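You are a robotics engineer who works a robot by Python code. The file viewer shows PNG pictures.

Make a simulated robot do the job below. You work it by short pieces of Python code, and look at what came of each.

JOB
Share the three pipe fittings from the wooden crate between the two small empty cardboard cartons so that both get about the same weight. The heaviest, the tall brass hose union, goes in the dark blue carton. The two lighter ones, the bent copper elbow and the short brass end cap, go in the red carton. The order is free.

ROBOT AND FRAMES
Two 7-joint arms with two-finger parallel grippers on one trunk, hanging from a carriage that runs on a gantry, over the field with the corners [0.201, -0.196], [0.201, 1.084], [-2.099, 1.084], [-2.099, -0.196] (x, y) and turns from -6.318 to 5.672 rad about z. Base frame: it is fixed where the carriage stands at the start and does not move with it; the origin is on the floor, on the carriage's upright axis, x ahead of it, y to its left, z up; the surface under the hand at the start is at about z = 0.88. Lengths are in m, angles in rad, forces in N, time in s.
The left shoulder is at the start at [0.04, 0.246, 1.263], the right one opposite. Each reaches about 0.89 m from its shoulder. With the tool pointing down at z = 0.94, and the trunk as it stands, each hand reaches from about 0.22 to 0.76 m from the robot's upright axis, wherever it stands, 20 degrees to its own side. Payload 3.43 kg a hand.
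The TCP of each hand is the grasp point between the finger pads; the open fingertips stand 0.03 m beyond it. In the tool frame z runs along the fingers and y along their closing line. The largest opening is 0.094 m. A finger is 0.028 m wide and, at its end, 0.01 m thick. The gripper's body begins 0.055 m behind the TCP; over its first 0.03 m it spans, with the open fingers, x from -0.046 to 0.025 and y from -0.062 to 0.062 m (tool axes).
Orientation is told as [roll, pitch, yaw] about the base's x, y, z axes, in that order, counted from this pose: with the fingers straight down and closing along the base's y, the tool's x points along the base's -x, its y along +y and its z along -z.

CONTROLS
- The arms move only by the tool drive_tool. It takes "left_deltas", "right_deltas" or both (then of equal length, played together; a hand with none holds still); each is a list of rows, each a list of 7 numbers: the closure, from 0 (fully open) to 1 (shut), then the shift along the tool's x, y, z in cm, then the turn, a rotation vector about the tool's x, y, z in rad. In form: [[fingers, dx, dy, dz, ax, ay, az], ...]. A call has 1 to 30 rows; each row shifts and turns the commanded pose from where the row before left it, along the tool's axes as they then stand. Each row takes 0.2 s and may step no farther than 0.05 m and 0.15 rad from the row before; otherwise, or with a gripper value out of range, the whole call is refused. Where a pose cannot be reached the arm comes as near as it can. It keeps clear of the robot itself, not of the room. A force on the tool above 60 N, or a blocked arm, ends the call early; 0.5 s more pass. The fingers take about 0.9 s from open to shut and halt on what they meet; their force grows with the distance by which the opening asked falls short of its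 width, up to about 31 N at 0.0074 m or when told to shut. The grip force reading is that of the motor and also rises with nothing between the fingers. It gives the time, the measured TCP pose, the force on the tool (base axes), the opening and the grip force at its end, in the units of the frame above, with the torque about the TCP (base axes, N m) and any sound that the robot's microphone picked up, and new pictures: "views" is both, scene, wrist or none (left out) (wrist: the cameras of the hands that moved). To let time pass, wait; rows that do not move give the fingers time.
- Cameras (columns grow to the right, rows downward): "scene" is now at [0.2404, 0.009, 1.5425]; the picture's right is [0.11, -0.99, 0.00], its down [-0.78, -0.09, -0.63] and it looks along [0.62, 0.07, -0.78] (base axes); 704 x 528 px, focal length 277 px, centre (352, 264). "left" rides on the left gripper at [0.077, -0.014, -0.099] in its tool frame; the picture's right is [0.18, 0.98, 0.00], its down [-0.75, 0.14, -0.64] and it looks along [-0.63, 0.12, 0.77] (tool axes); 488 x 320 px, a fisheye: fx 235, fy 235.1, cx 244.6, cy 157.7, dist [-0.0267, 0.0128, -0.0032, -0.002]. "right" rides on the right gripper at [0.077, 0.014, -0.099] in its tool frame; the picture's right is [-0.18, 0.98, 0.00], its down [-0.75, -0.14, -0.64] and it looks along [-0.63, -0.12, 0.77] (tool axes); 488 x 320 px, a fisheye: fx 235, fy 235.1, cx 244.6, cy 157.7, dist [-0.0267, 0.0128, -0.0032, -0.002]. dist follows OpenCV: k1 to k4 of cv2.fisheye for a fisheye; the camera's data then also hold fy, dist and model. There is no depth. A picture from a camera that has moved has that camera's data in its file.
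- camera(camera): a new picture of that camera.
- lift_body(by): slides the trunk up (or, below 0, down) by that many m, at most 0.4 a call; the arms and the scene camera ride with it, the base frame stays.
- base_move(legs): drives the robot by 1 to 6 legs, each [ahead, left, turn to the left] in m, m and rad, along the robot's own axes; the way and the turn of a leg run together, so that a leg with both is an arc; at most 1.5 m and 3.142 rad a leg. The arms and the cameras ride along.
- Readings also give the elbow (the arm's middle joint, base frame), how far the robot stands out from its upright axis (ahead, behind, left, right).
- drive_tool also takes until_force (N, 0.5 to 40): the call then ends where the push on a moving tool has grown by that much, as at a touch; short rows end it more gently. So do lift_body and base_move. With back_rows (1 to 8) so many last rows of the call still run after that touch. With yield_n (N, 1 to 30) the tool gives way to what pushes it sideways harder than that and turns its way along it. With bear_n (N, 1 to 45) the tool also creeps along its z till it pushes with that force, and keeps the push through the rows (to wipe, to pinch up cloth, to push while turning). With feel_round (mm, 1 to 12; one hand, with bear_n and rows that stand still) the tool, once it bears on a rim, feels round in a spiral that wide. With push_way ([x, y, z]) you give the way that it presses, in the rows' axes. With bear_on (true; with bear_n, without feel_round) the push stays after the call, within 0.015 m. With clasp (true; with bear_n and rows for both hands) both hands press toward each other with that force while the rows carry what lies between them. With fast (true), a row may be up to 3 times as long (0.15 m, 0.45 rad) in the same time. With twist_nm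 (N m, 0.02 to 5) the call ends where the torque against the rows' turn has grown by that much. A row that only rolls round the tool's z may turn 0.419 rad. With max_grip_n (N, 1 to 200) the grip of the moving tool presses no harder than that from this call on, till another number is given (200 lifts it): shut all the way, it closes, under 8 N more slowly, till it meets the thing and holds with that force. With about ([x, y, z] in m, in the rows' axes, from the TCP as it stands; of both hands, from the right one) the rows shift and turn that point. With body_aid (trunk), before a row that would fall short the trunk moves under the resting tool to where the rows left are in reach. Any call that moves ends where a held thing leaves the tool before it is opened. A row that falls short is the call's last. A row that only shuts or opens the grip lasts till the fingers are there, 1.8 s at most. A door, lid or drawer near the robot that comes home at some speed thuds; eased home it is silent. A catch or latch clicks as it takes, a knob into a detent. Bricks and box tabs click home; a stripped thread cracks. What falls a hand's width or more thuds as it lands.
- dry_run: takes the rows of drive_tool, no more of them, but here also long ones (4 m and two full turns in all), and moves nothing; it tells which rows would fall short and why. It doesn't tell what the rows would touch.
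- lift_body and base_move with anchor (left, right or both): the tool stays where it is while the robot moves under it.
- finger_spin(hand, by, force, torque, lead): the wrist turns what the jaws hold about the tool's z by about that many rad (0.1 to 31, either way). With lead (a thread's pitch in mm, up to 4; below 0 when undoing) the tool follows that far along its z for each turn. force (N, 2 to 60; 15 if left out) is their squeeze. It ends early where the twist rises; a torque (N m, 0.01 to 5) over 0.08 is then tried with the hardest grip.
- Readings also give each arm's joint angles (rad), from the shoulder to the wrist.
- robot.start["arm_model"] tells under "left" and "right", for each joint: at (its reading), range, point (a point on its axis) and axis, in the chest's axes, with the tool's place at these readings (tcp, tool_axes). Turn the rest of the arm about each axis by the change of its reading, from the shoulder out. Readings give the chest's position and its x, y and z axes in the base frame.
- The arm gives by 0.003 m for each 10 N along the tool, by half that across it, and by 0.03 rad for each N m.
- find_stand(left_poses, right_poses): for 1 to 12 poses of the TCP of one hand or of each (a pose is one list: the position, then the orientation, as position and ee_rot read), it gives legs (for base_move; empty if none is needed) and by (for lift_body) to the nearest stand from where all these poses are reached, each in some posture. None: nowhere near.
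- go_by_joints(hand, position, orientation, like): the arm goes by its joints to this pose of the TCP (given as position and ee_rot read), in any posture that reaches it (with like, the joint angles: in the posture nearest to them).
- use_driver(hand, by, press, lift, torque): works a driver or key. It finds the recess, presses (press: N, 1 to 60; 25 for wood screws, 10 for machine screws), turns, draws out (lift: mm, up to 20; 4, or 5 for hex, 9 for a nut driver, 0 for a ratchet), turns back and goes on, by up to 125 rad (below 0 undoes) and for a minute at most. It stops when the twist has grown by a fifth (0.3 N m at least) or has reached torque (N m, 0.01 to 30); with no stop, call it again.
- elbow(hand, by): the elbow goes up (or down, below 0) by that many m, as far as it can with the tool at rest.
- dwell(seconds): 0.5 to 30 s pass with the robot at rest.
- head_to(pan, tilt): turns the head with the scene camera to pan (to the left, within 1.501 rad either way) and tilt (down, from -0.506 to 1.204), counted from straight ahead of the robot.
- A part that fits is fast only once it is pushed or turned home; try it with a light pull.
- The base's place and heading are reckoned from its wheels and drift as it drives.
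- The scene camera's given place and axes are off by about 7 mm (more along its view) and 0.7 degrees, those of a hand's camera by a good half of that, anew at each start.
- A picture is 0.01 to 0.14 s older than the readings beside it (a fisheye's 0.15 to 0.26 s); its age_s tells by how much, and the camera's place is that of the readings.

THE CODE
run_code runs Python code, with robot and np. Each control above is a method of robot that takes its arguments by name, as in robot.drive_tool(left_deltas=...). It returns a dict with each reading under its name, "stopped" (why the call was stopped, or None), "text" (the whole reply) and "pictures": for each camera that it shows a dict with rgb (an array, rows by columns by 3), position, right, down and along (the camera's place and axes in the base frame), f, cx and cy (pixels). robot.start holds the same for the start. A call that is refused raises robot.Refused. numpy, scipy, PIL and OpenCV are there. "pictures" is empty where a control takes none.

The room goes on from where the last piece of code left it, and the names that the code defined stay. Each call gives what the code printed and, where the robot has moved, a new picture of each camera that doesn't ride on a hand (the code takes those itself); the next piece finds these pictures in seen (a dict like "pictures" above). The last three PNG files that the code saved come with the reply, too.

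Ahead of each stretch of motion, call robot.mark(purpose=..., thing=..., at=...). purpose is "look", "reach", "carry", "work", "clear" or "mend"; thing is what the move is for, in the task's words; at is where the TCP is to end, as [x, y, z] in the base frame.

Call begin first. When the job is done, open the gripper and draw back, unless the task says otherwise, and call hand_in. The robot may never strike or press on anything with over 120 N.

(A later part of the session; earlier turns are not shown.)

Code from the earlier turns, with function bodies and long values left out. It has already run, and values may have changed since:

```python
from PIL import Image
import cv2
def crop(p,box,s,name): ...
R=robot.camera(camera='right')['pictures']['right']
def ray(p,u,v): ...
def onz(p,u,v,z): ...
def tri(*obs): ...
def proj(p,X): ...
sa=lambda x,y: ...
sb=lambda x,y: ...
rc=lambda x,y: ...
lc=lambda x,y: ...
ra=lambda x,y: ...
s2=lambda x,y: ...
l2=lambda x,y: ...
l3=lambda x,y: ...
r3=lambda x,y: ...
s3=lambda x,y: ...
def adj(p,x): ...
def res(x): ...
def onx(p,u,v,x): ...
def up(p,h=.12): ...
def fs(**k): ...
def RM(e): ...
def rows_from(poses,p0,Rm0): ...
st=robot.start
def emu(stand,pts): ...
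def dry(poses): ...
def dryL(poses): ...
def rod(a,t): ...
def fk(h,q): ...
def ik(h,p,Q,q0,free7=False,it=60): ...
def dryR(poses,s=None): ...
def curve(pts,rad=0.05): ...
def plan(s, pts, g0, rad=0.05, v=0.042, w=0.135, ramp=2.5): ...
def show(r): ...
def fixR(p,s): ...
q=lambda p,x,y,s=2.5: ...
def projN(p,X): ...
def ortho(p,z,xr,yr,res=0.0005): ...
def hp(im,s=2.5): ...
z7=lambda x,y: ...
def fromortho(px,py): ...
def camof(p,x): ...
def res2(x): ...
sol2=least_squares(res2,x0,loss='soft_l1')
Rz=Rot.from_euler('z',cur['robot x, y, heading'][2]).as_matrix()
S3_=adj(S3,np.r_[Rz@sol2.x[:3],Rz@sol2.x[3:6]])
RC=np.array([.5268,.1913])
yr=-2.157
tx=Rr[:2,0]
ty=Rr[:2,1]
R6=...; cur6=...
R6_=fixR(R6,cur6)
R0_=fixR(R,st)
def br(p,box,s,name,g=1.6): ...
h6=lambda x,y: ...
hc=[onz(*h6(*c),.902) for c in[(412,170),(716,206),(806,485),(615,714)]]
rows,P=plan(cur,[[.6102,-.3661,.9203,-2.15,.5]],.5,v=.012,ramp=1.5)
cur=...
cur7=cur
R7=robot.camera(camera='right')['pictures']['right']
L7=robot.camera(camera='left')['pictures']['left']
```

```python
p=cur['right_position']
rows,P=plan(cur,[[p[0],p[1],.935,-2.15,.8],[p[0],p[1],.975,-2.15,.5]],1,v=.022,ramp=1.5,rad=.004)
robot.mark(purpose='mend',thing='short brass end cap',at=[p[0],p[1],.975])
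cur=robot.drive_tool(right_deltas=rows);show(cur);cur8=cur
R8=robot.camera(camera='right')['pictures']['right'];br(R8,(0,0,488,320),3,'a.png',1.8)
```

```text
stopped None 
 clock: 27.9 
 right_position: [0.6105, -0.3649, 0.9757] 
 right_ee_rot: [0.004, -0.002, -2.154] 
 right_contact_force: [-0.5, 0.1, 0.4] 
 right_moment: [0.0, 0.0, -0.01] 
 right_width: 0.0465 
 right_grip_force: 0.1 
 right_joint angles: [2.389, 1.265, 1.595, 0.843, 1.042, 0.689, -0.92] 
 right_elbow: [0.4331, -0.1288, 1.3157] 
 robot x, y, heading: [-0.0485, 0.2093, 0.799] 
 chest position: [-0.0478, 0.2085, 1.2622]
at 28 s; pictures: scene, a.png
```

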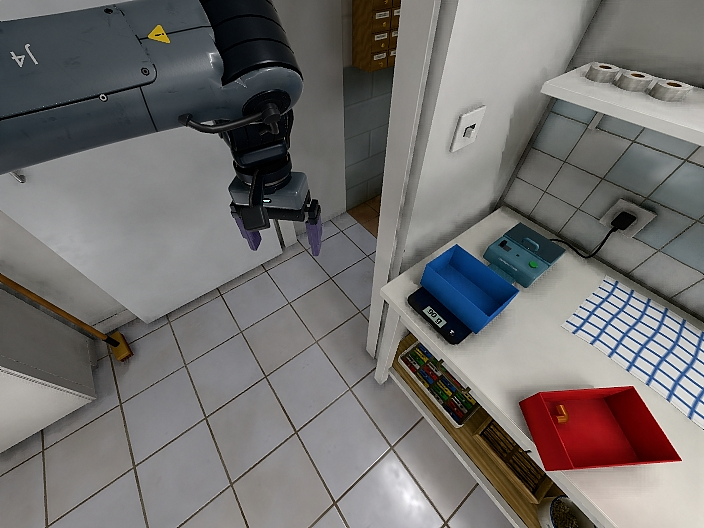

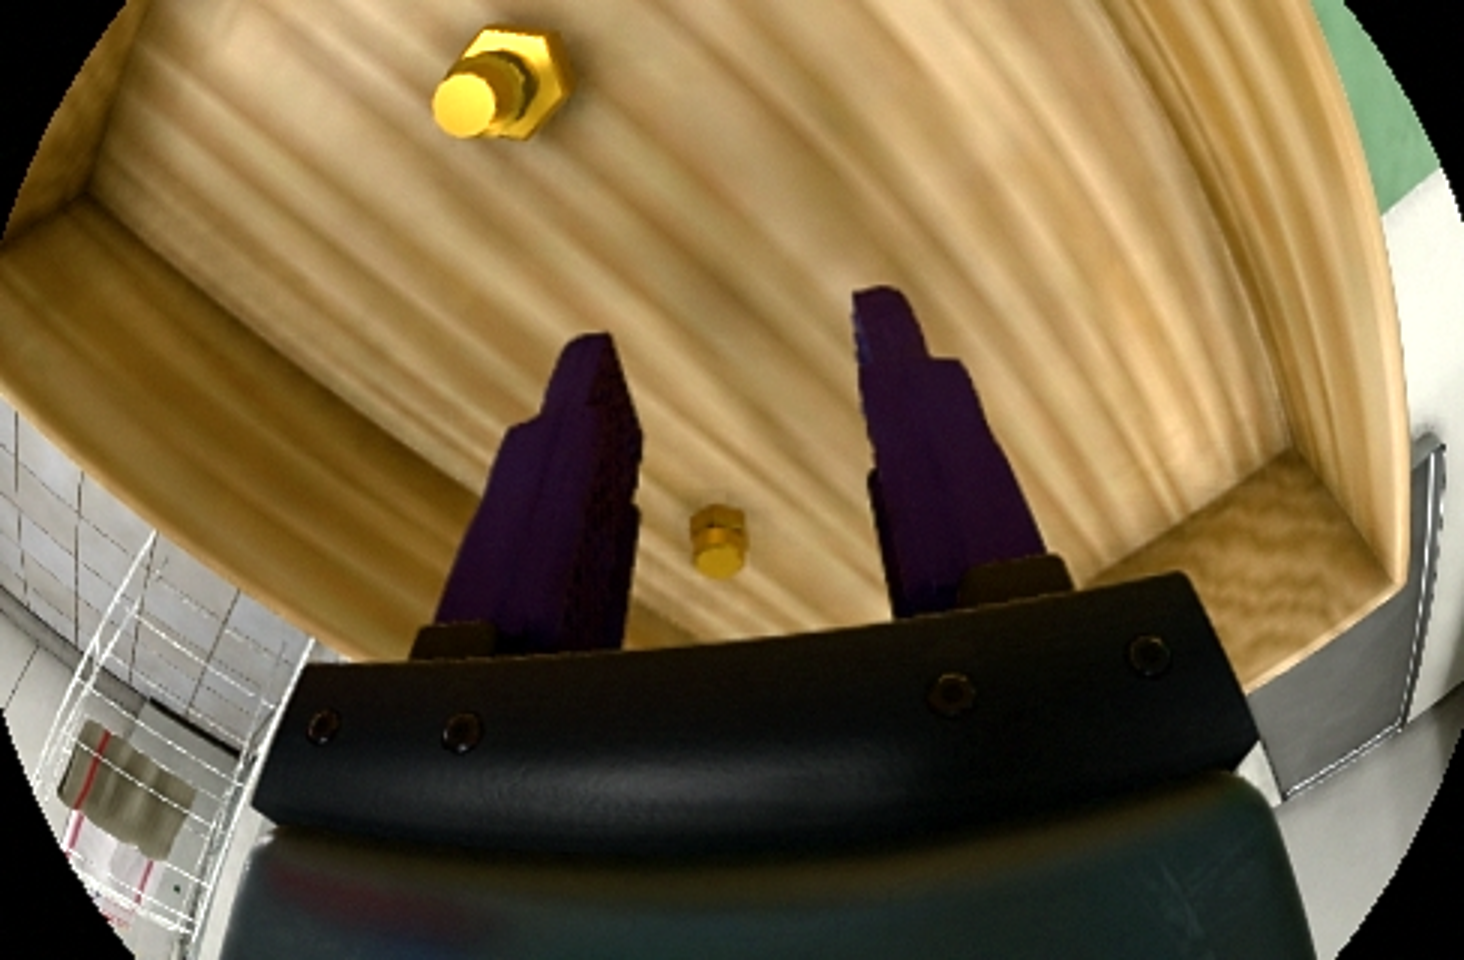

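```python
R8_=fixR(R8,cur8);R7_=fixR(R7,cur7)
ims=[robot.camera(camera='right')['pictures']['right']['rgb'].astype(float) for _ in range(6)]
R8a=dict(R8);R8a['rgb']=np.mean(ims,0)
br(R8a,(220,160,260,200),22,'a.png',2.4)
print(onz(*q(R8_,718,562,3),.904))
print('union',tri(q(R7_,330,175,3),q(R8_,464,105,3),(R0_,)+ra(783,228)[1:]),tri(q(R7_,330,175,3),q(R8_,464,105,3)))
print('hex corner',tri(q(R7_,461,61,3),q(R8_,546,37,3)),tri(q(R7_,444,205,3),q(R8_,527,139,3)))
print('floor corner',tri(q(R7_,1362,537,3),q(R8_,1291,447,3)))
for z in np.arange(0.878,0.899,0.002):
    a=hp(ortho(R8_,z,(.62,.73),(-.36,-.25)),2).astype('f4');b=hp(ortho(R7_,z,(.635,.715),(-.345,-.265)),2).astype('f4')
    m=cv2.matchTemplate(a,b,cv2.TM_CCOEFF_NORMED);print(round(z,3),m.max().round(3),np.unravel_index(m.argmax(),m.shape))
br(R8a,(170,85,350,215),6,'b.png',4)
```

```text
[ 0.53398345 -0.43195232  0.904     ]
union (array([ 0.6093, -0.2844,  0.9291]), [0.0011, 0.0003, 0.0013]) (array([ 0.6093, -0.2837,  0.9289]), [0.0005, 0.0005])
hex corner (array([ 0.6257, -0.2849,  0.9055]), [0.0003, 0.0003]) (array([ 0.6021, -0.2976,  0.9013]), [0.0004, 0.0004])
floor corner (array([ 0.7353, -0.5674,  0.8891]), [0.0011, 0.0011])
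0.878 0.951 (np.int64(37), np.int64(34))
0.88 0.95 (np.int64(37), np.int64(34))
0.882 0.949 (np.int64(37), np.int64(34))
0.884 0.948 (np.int64(37), np.int64(34))
0.886 0.948 (np.int64(37), np.int64(34))
0.888 0.947 (np.int64(37), np.int64(34))
0.89 0.947 (np.int64(38), np.int64(35))
0.892 0.946 (np.int64(38), np.int64(35))
0.894 0.944 (np.int64(38), np.int64(35))
0.896 0.943 (np.int64(38), np.int64(35))
0.898 0.941 (np.int64(38), np.int64(35))
at 28 s; pictures: a.png, b.png
```

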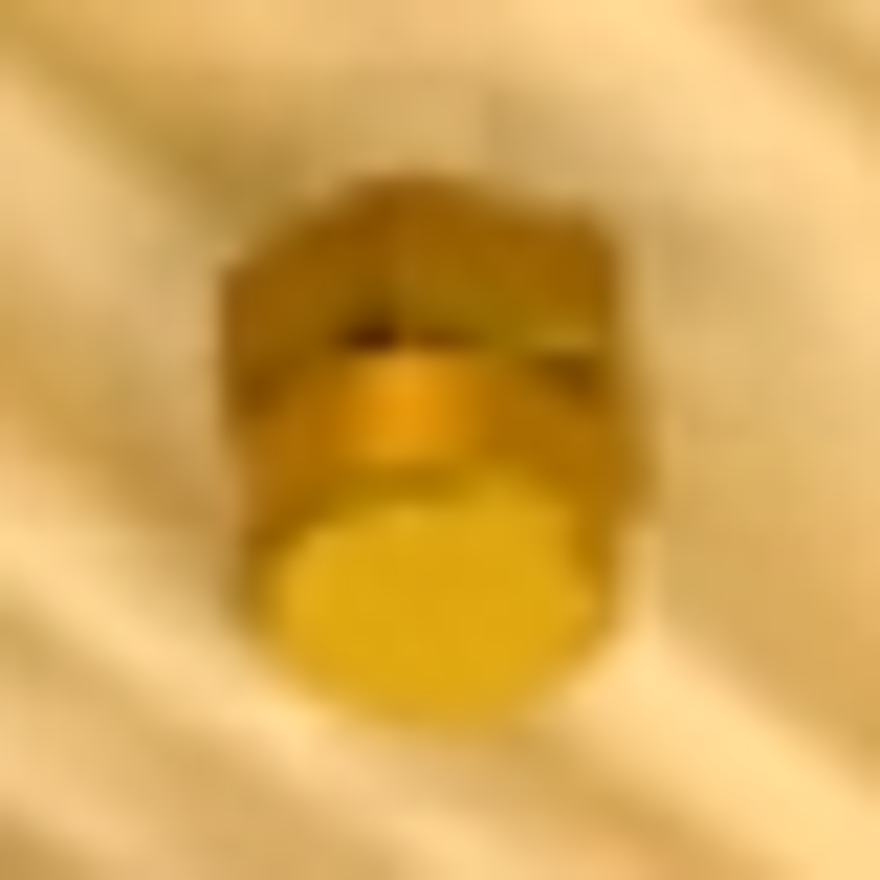

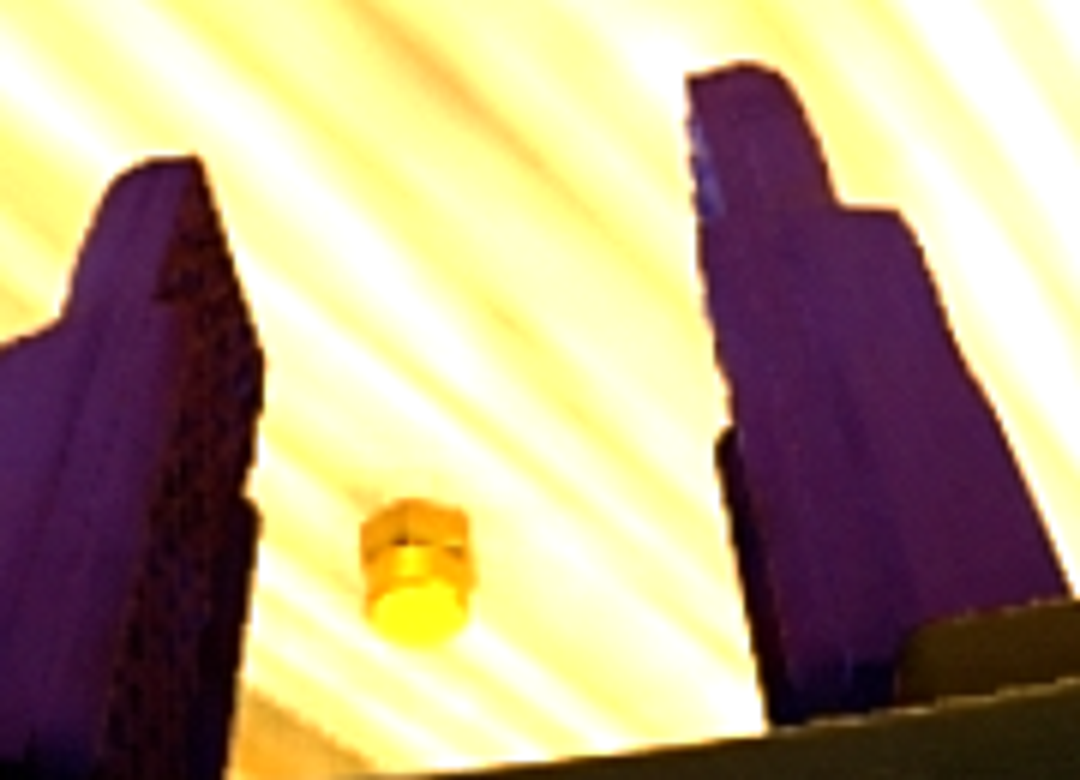

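```python
h8=lambda x,y:(R8_,220+x/22-.5,160+y/22-.5)
hc=[onz(*h8(*c),.888) for c in[(222,270),(400,170),(615,215)]];print(np.round(hc,4),np.arctan2(*(hc[2]-hc[0])[[1,0]])-np.pi/2)
C=[.534,-.432];yc=-3.17
rows,P=plan(cur,[[C[0],C[1],.972,yc+.1,.5],[C[0],C[1],.952,yc,.5]],.5,rad=.02)
chk=[(np.array(p[:3]),RM([0,0,p[3]]),.5) for p in list(P)+[C+[.921,yc],C+[1.0,yc],[.55,-.35,1.045,-3.0],[.55,0,1.05,-2.5],[.54,.176,1.04,yr],[.54,.176,.916,yr]]]
t=dryR(chk,cur);print(len(rows),t)
if t.startswith('every'):
    robot.mark(purpose='mend',thing='short brass end cap',at=C+[.921])
    cur=robot.drive_tool(right_deltas=rows);show(cur);cur9=cur
    R9=robot.camera(camera='right')['pictures']['right'];br(R9,(0,0,488,320),3,'a.png',1.8);br(R9,(220,80,270,130),16,'b.png',2.2)
```

```text
[[ 0.5312 -0.4205  0.888 ]
 [ 0.542  -0.4218  0.888 ]
 [ 0.5474 -0.4311  0.888 ]] -2.1500429117218984
10 every row is in reach
stopped None 
 clock: 30.4 
 right_position: [0.5337, -0.4312, 0.9556] 
 right_ee_rot: [-0.002, -0.008, 3.119] 
 right_contact_force: [-0.4, 0.1, 0.1] 
 right_moment: [-0.05, -0.01, 0.02] 
 right_width: 0.0465 
 right_grip_force: 0.0 
 right_joint angles: [2.796, 1.438, 1.047, 0.731, 1.161, 0.597, 0.054] 
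 right_elbow: [0.3896, -0.1764, 1.2849] 
 robot x, y, heading: [-0.0485, 0.2093, 0.799] 
 chest position: [-0.0478, 0.2085, 1.2616]
at 30 s; pictures: scene, a.png, b.png
```

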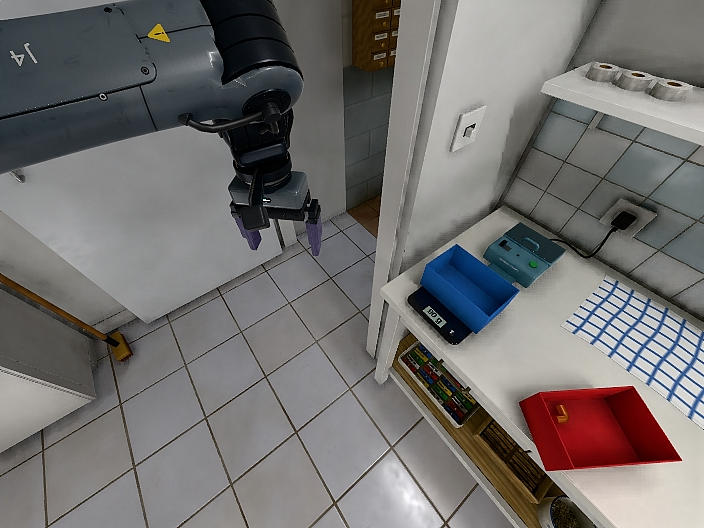

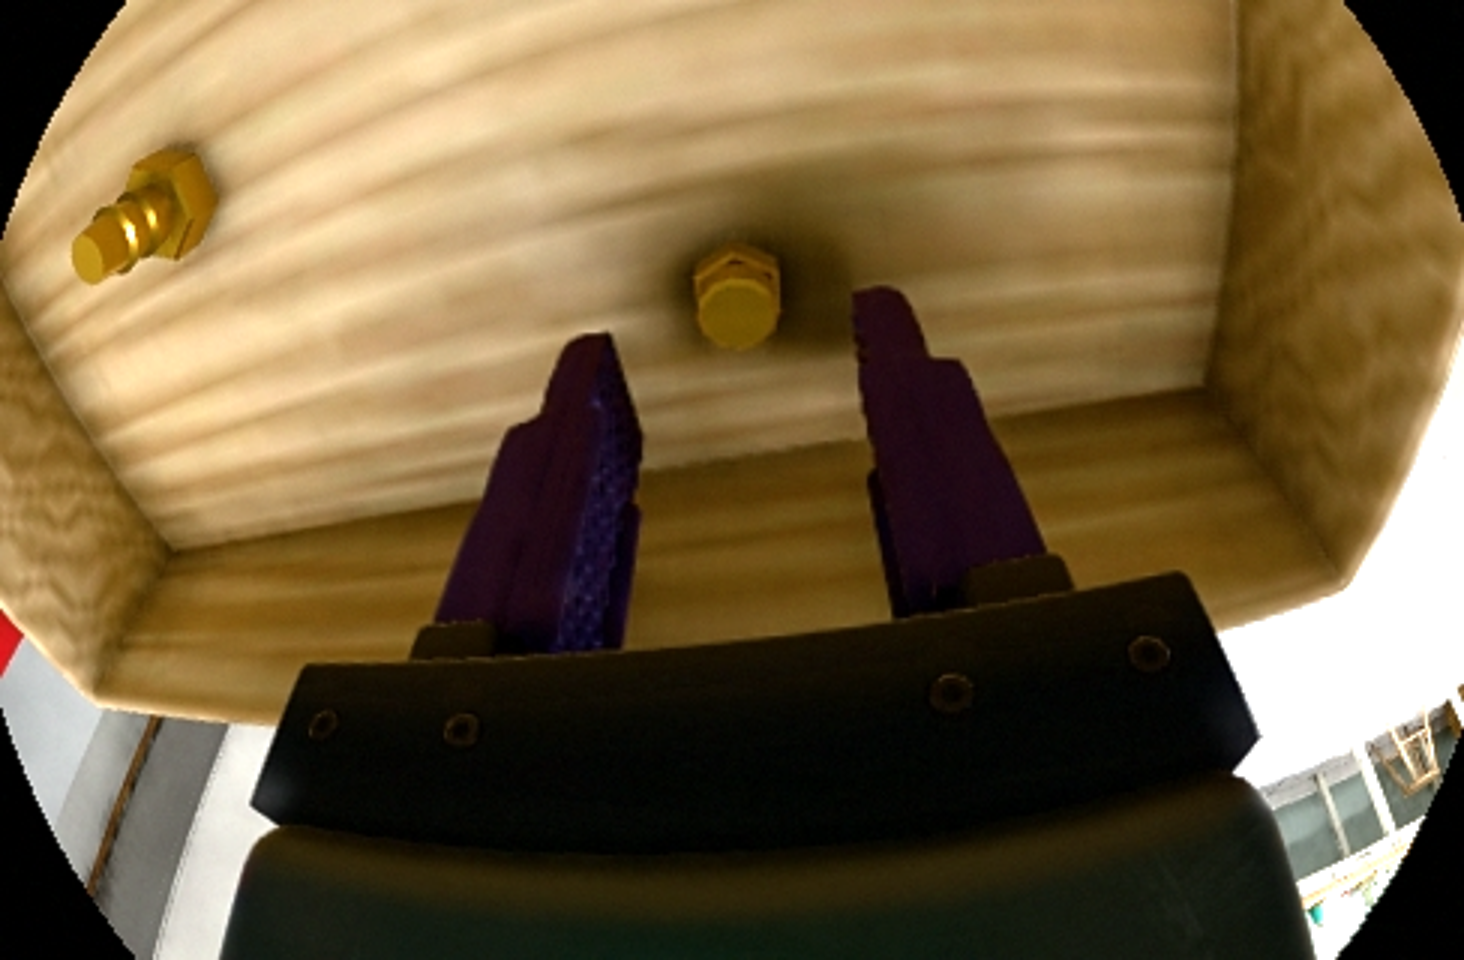

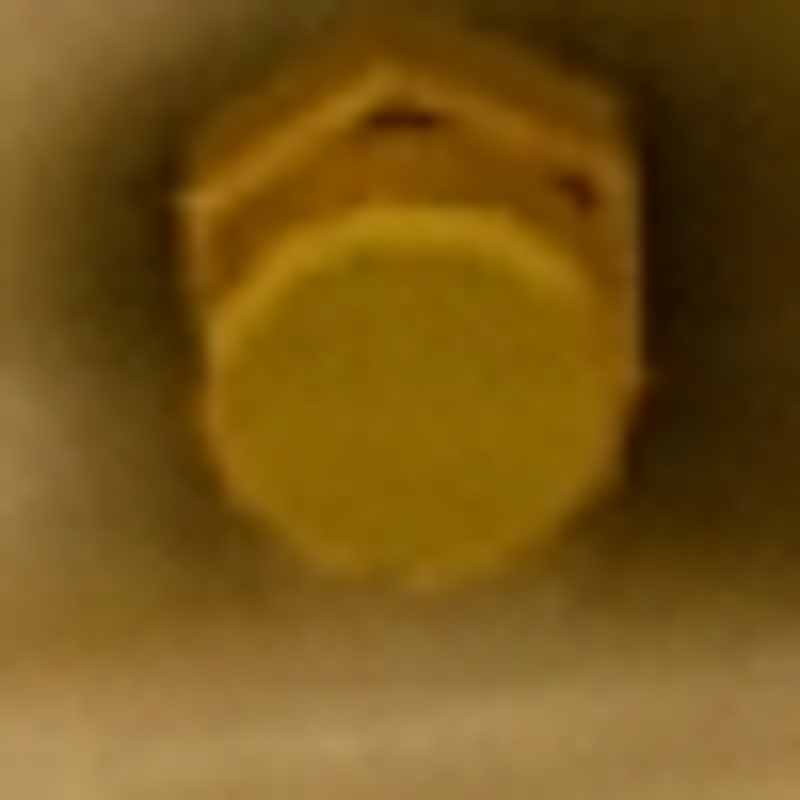

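```python
R9_=fixR(R9,cur9)
o9=(R9_,220+415/16-.5,80+410/16-.5)
print(tri(o9,h8(432,612)),onz(*o9,.904),onz(*q(R9_,750,453,3),.888))
c=onz(*o9,.9045)
rows,P=plan(cur,[[c[0],c[1],.9215,-3.18,.5]],.5,v=.012,ramp=1.5)
cur=robot.drive_tool(right_deltas=rows,until_force=4);show(cur);cur10=cur
R10=robot.camera(camera='right')['pictures']['right'];br(R10,(150,40,350,200),5,'a.png',2)
```

```text
(array([ 0.5365, -0.4307,  0.9065]), [0.0007, 0.0007]) [ 0.53589671 -0.43068106  0.904     ] [ 0.48395652 -0.42336771  0.888     ]
stopped None 
 clock: 32.3 
 right_position: [0.5363, -0.4314, 0.9183] 
 right_ee_rot: [0.002, 0.001, 3.096] 
 right_contact_force: [-0.2, 0.1, 0.7] 
 right_moment: [0.03, 0.04, -0.03] 
 right_width: 0.0465 
 right_grip_force: 0.2 
 right_joint angles: [2.679, 1.506, 1.19, 0.679, 1.107, 0.585, 0.073] 
 right_elbow: [0.389, -0.1796, 1.2615] 
 robot x, y, heading: [-0.0485, 0.2093, 0.799] 
 chest position: [-0.0478, 0.2085, 1.2618]
at 32 s; pictures: scene, a.png
```

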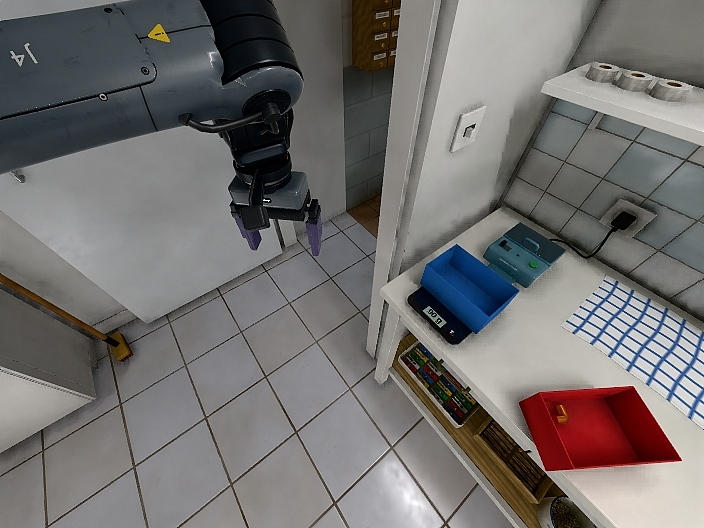

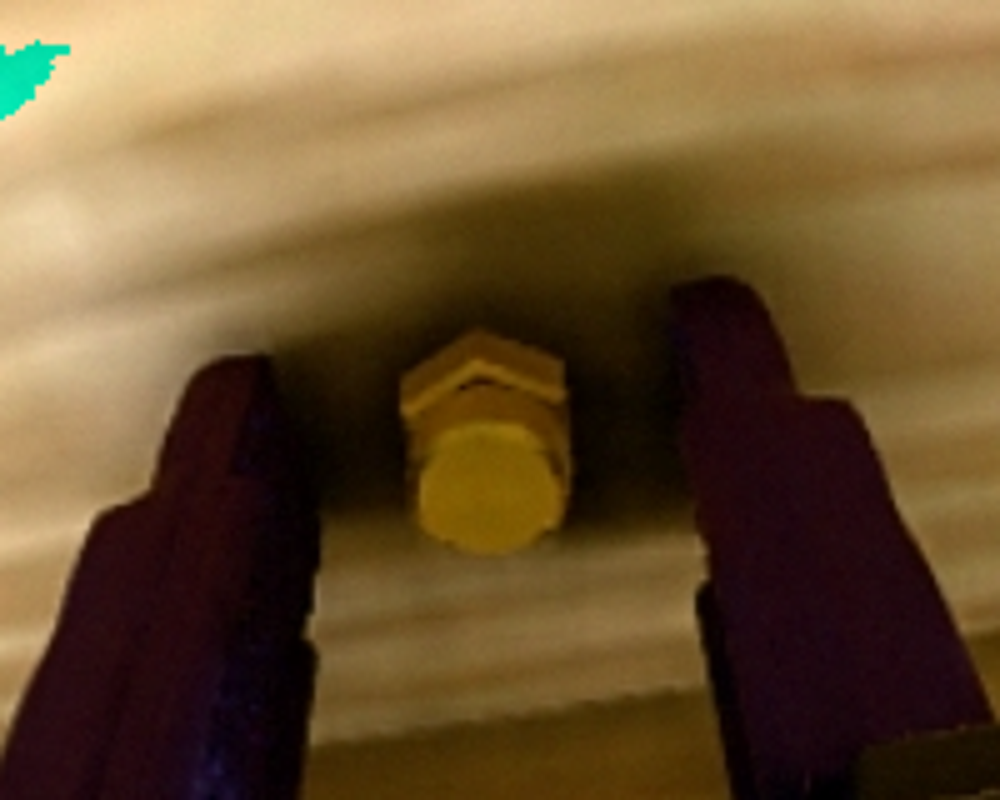

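```python
cur=robot.drive_tool(right_deltas=[[1,0,0,0,0,0,0]],max_grip_n=12);show(cur);zcap=cur['right_position'][2]
R11=robot.camera(camera='right')['pictures']['right'];br(R11,(150,40,350,200),5,'a.png',1.9)
```

```text
stopped None 
 clock: 34.4 
 right_position: [0.5362, -0.4314, 0.9182] 
 right_ee_rot: [0.002, 0.001, 3.094] 
 right_contact_force: [-0.2, 0.2, -0.6] 
 right_mean force: [-0.03, -0.13, 0.1] 
 right_moment: [0.0, 0.01, 0.01] 
 right_width: 0.021 
 right_grip_force: 12.0 
 right_joint angles: [2.679, 1.506, 1.189, 0.677, 1.107, 0.585, 0.075] 
 right_elbow: [0.3907, -0.1812, 1.2624] 
 robot x, y, heading: [-0.0485, 0.2093, 0.799] 
 chest position: [-0.0478, 0.2085, 1.2618]
at 34 s; pictures: scene, a.png
```

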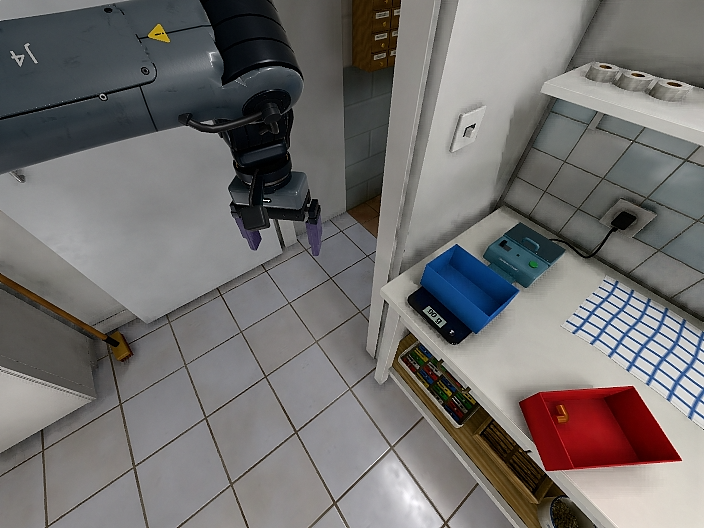

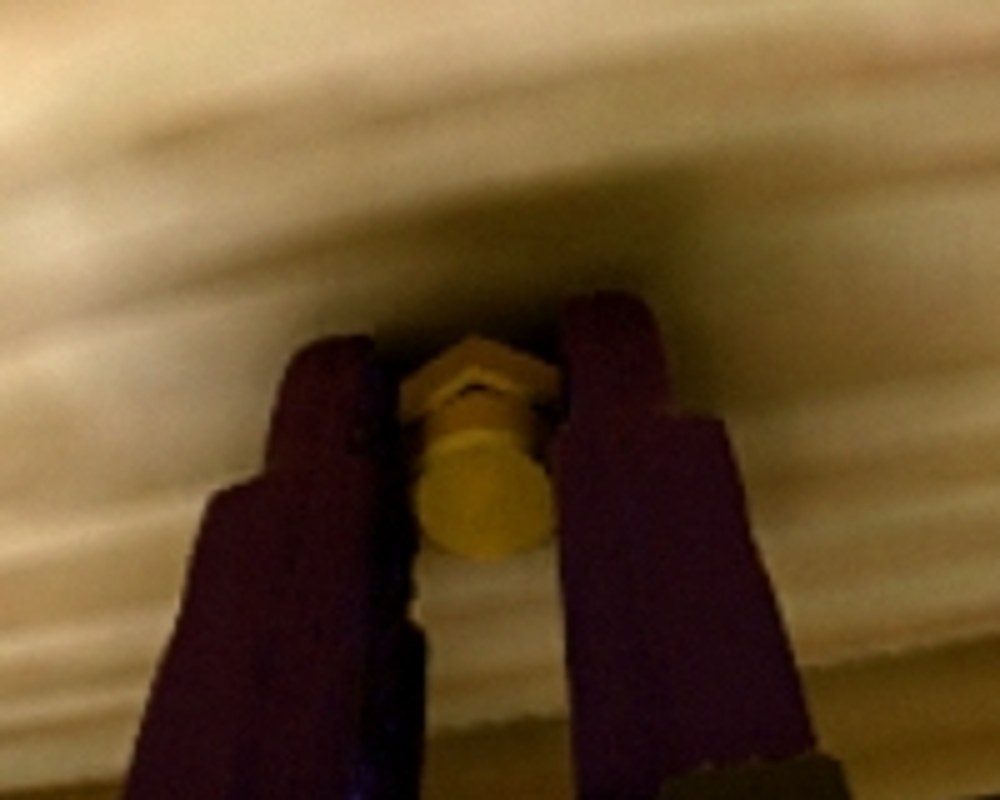

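```python
pc=RC-0.004*tx+0.022*ty;p=cur['right_position']
rows,P=plan(cur,[[p[0],p[1],.94,-3.19,1],[p[0]+.01,p[1]+.02,1.04,-3.1,1],[.56,-.1,1.05,-2.6,1],[pc[0],pc[1],1.05,yr,1],[pc[0],pc[1],.927,yr,1]],1,rad=[.01,.05,.1,.04],v=.042,ramp=3)
t=robot.dry_run(right_deltas=rows)['text'];print(len(rows),t,pc)
if t.startswith('every'):
    robot.mark(purpose='carry',thing='short brass end cap to the red carton',at=[pc[0],pc[1],.913])
    cur=robot.drive_tool(right_deltas=rows);show(cur)
    if not cur['stopped']:
        dz=(cur['right_position'][2]-.908)*100
        cur=robot.drive_tool(right_deltas=[[1,0,0,dz/7,0,0,0]]*7,until_force=2);show(cur)
R12=robot.camera(camera='right')['pictures']['right'];br(R12,(0,0,488,320),2,'a.png',1.8)
```

```text
23 every row is in reach [0.54291422 0.17579736]
stopped None 
 clock: 39.5 
 right_position: [0.5396, 0.1761, 0.9289] 
 right_ee_rot: [0.001, 0.003, -2.156] 
 right_contact_force: [0.1, -0.4, -0.1] 
 right_moment: [0.0, -0.03, -0.02] 
 right_width: 0.021 
 right_grip_force: 11.8 
 right_joint angles: [1.831, -0.236, 2.093, 1.969, 1.052, 0.061, -0.298] 
 right_elbow: [0.3477, 0.3362, 1.3317] 
 robot x, y, heading: [-0.0485, 0.2093, 0.799] 
 chest position: [-0.0485, 0.2088, 1.2613]
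stopped stopped in row 6 (right hand): the force on the tool changed by as much as was asked; the commanded pose now lies on the row's line, as far along as the tool got 
 clock: 41.2 
 right_position: [0.5408, 0.1756, 0.9138] 
 right_ee_rot: [0.001, 0.001, -2.156] 
 right_contact_force: [0.5, 0.2, 0.7] 
 right_moment: [0.01, -0.04, -0.01] 
 right_width: 0.021 
 right_grip_force: 11.5 
 right_joint angles: [1.803, -0.223, 2.107, 1.948, 1.04, 0.038, -0.29] 
 right_elbow: [0.3522, 0.3366, 1.3255] 
 robot x, y, heading: [-0.0485, 0.2093, 0.799] 
 chest position: [-0.0485, 0.2088, 1.2612]
at 41 s; pictures: scene, a.png
```

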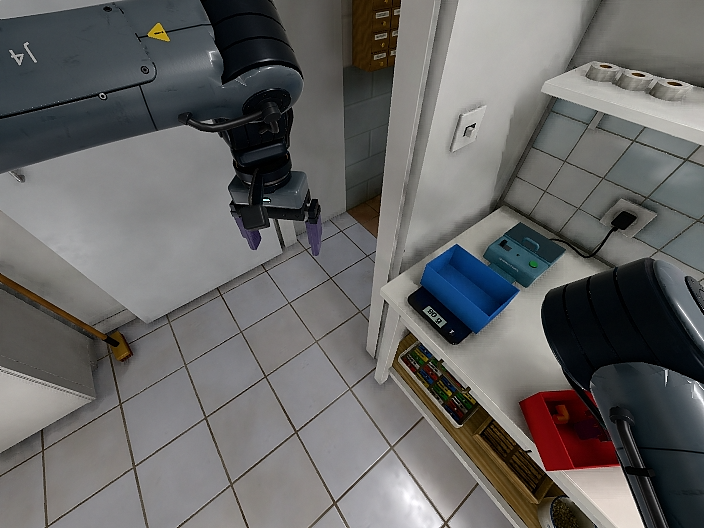

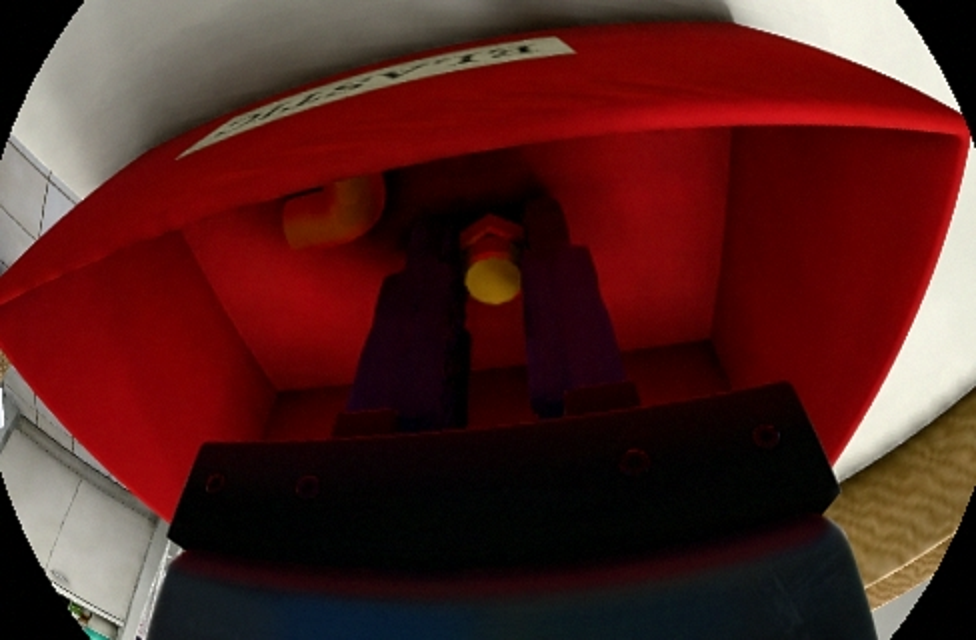

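```python
p=cur['right_position']
rows,P=plan(cur,[[p[0],p[1],1.022,yr,.62]],.62,v=.04,ramp=2)
robot.mark(purpose='clear',thing='short brass end cap',at=[p[0],p[1],1.022])
cur=robot.drive_tool(right_deltas=[[.62,0,0,0,0,0,0]]+rows);show(cur)
R13=robot.camera(camera='right')['pictures']['right'];br(R13,(0,0,488,320),2,'a.png',1.5)
U=[.6096,-.2845];yu=-2.09
rows,P=plan(cur,[[.565,.02,1.045,-2.13,.55],[U[0],U[1],1.04,yu,.4],[U[0],U[1],.975,yu,.4]],.62,rad=[.1,.05],v=.047)
t=robot.dry_run(right_deltas=rows+[[.4,0,0,5.4,0,0,0]])['text'];print(len(rows),t)
if t.startswith('every') and not cur['stopped']:
    robot.mark(purpose='reach',thing='tall brass hose union',at=U+[.921])
    cur=robot.drive_tool(right_deltas=rows);show(cur);cur14=cur
    R14=robot.camera(camera='right')['pictures']['right'];br(R14,(0,0,488,320),3,'b.png',1.8)
```

```text
stopped None 
 clock: 43.3 
 right_position: [0.5409, 0.1742, 1.0236] 
 right_ee_rot: [0.001, 0.003, -2.156] 
 right_contact_force: [0.9, 0.6, -0.4] 
 right_moment: [0.01, -0.02, -0.02] 
 right_width: 0.0359 
 right_grip_force: 0.0 
 right_joint angles: [2.005, -0.291, 1.962, 2.042, 1.154, 0.253, -0.339] 
 right_elbow: [0.3194, 0.3334, 1.3902] 
 robot x, y, heading: [-0.0485, 0.2093, 0.799] 
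 chest position: [-0.0473, 0.2079, 1.2628]
14 every row is in reach
stopped None 
 clock: 46.5 
 right_position: [0.6103, -0.284, 0.9754] 
 right_ee_rot: [-0.005, 0.0, -2.084] 
 right_contact_force: [-1.0, -1.1, -0.7] 
 right_moment: [-0.01, -0.05, -0.02] 
 right_width: 0.055 
 right_grip_force: 0.1 
 right_joint angles: [2.049, 0.995, 1.724, 1.189, 1.131, 0.443, -0.951] 
 right_elbow: [0.4751, -0.0419, 1.3313] 
 robot x, y, heading: [-0.0485, 0.2093, 0.799] 
 chest position: [-0.0474, 0.2079, 1.2623]
at 47 s; pictures: scene, a.png, b.png
```

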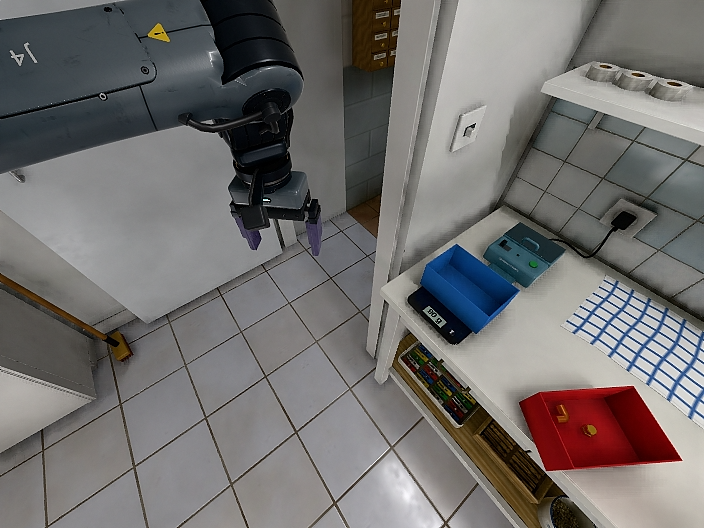

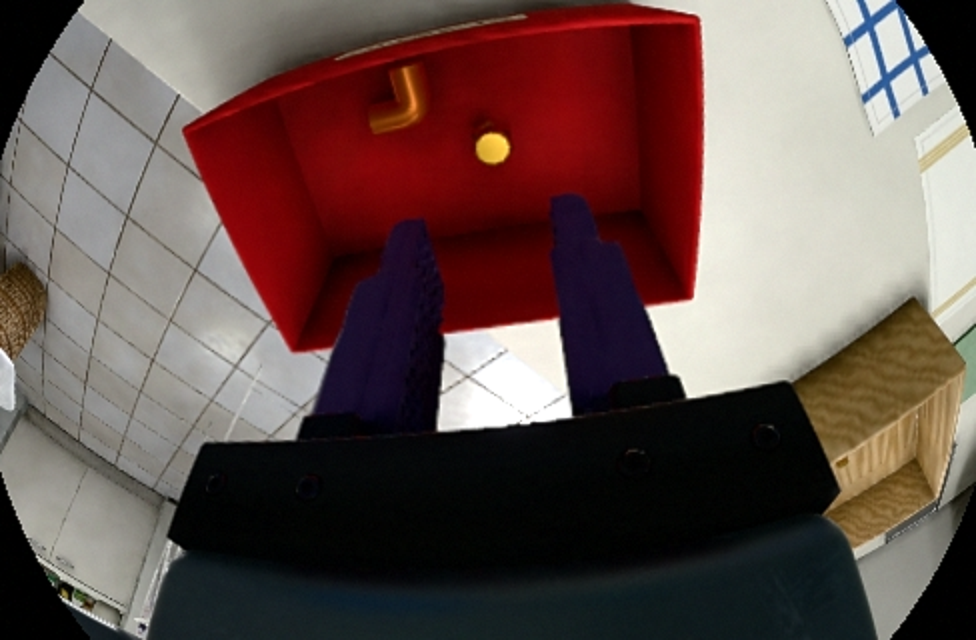

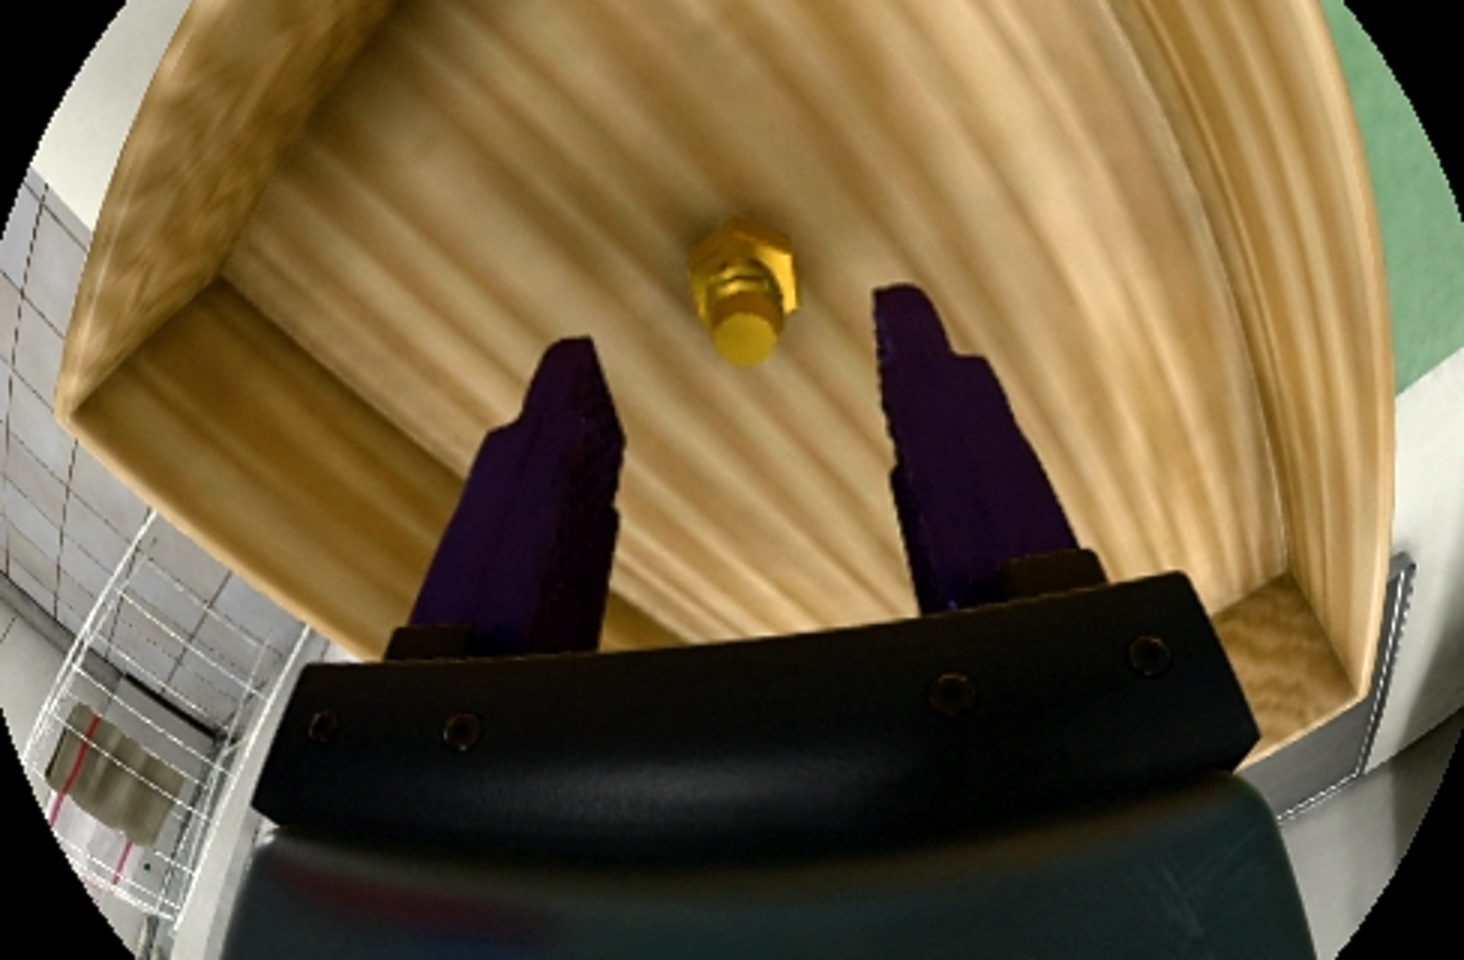

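```python
R14_=fixR(R14,cur14);c=onz(*q(R14_,745,339,3),.929);print(c)
assert np.hypot(c[0]-U[0],c[1]-U[1])<.005
rows,P=plan(cur,[[c[0],c[1],.9205,yu,.4]],.4,v=.014,ramp=1.5)
cur=robot.drive_tool(right_deltas=rows,until_force=4);show(cur)
R15=robot.camera(camera='right')['pictures']['right'];br(R15,(150,40,350,200),5,'a.png',1.8)
# blue carton from the scene and the left hand's camera at this stand
sx=lambda x,y:(S3_,370+x/6-.5,200+y/6-.5)
L7_=adj(L7,np.r_[Rz@sol2.x[6:9],Rz@sol2.x[9:12]])
for n,a,b in[('FL',(520,265),(130,291)),('FR',(901,545),(31,181)),('NR',(718,703),(61,108)),('NL',(340,388),(168,240))]:
    print(n,tri(sx(*a),q(L7_,*b,2)),onz(*sx(*a),.987).round(3),onz(*q(L7_,*b,2),.987).round(3))
print('bot',tri(sx(305,500),q(L7_,208,194,2)),tri(sx(637,806),q(L7_,109,85,2)))
```

```text
[ 0.61023434 -0.28269902  0.929     ]
stopped None 
 clock: 49.3 
 right_position: [0.6101, -0.2824, 0.9196] 
 right_ee_rot: [0.003, -0.002, -2.089] 
 right_contact_force: [-0.5, -0.9, -0.7] 
 right_moment: [0.01, 0.03, 0.01] 
 right_width: 0.055 
 right_grip_force: 0.2 
 right_joint angles: [1.929, 1.044, 1.904, 1.168, 1.023, 0.405, -0.979] 
 right_elbow: [0.4721, -0.0481, 1.3047] 
 robot x, y, heading: [-0.0485, 0.2093, 0.799] 
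 chest position: [-0.0473, 0.2079, 1.2623]
FL (array([0.6487, 0.6305, 0.9762]), [0.0003, 0.0003]) [0.638 0.626 0.987] [0.634 0.631 0.987]
FR (array([0.6511, 0.4389, 0.9733]), [0.0001, 0.0001]) [0.638 0.438 0.987] [0.632 0.447 0.987]
NR (array([0.5306, 0.4404, 0.9755]), [0.0006, 0.0006]) [0.523 0.44  0.987] [0.518 0.447 0.987]
NL (array([0.5283, 0.6298, 0.9829]), [0.0027, 0.0027]) [0.522 0.626 0.987] [0.527 0.631 0.987]
bot (array([0.5267, 0.6279, 0.897 ]), [0.0006, 0.0006]) (array([0.5301, 0.4404, 0.8922]), [0.0026, 0.0026])
at 49 s; pictures: scene, a.png
```

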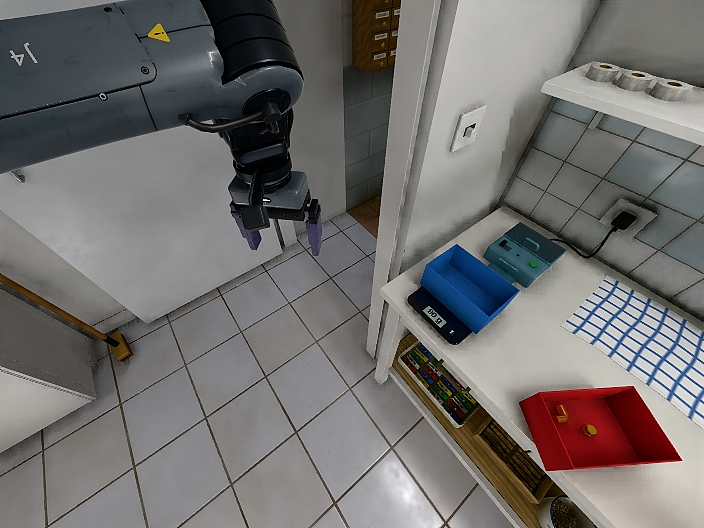

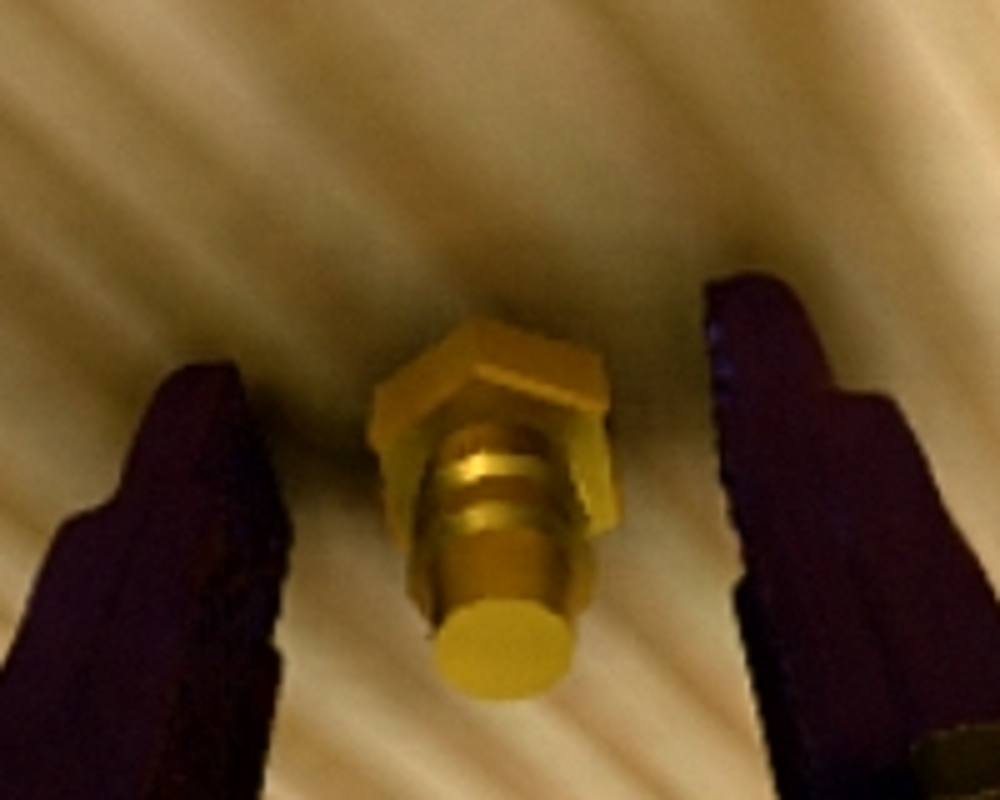

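```python
cur=robot.drive_tool(right_deltas=[[1,0,0,0,0,0,0]],max_grip_n=16);show(cur);zun=cur['right_position'][2]
assert .02<cur['right_width']<.033
p=cur['right_position'];B=[.588,.53];yb=-3.14
rows,P=plan(cur,[[p[0],p[1],.945,yu,1],[p[0],p[1]+.01,1.045,yu-.05,1],[.64,.12,1.06,-2.6,1],[B[0],B[1],1.06,yb,1],[B[0],B[1],1.025,yb,1]],1,rad=[.01,.05,.15,.02],v=.044,ramp=3)
t=robot.dry_run(right_deltas=rows+[[1,0,0,9.5,0,0,0]])['text'];print(len(rows),t)
if t.startswith('every'):
    robot.mark(purpose='carry',thing='tall brass hose union to the dark blue carton',at=B+[.933])
    cur=robot.drive_tool(right_deltas=rows);show(cur);cur16=cur
R16=robot.camera(camera='right')['pictures']['right'];br(R16,(0,0,488,320),3,'a.png',1.5)
```

```text
stopped None 
 clock: 50.8 
 right_position: [0.6102, -0.2824, 0.9194] 
 right_ee_rot: [0.003, -0.002, -2.089] 
 right_contact_force: [-0.9, 0.5, 0.5] 
 right_mean force: [-0.01, 0.07, -0.11] 
 right_moment: [0.0, 0.01, 0.02] 
 right_width: 0.0309 
 right_grip_force: 13.5 
 right_joint angles: [1.929, 1.044, 1.904, 1.166, 1.023, 0.405, -0.979] 
 right_elbow: [0.4721, -0.0481, 1.3047] 
 robot x, y, heading: [-0.0485, 0.2093, 0.799] 
 chest position: [-0.0473, 0.2079, 1.2623]
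25 every row is in reach
stopped None 
 clock: 56.2 
 right_position: [0.5904, 0.5313, 1.0261] 
 right_ee_rot: [0.0, 0.004, 3.137] 
 right_contact_force: [0.2, 0.5, 0.1] 
 right_moment: [-0.06, -0.03, 0.0] 
 right_width: 0.0309 
 right_grip_force: 13.6 
 right_joint angles: [1.813, -0.15, 2.421, 0.67, 1.204, 0.777, 1.808] 
 right_elbow: [0.3667, 0.3237, 1.3227] 
 robot x, y, heading: [-0.0485, 0.2093, 0.799] 
 chest position: [-0.0478, 0.2086, 1.2612]
at 56 s; pictures: scene, a.png
```

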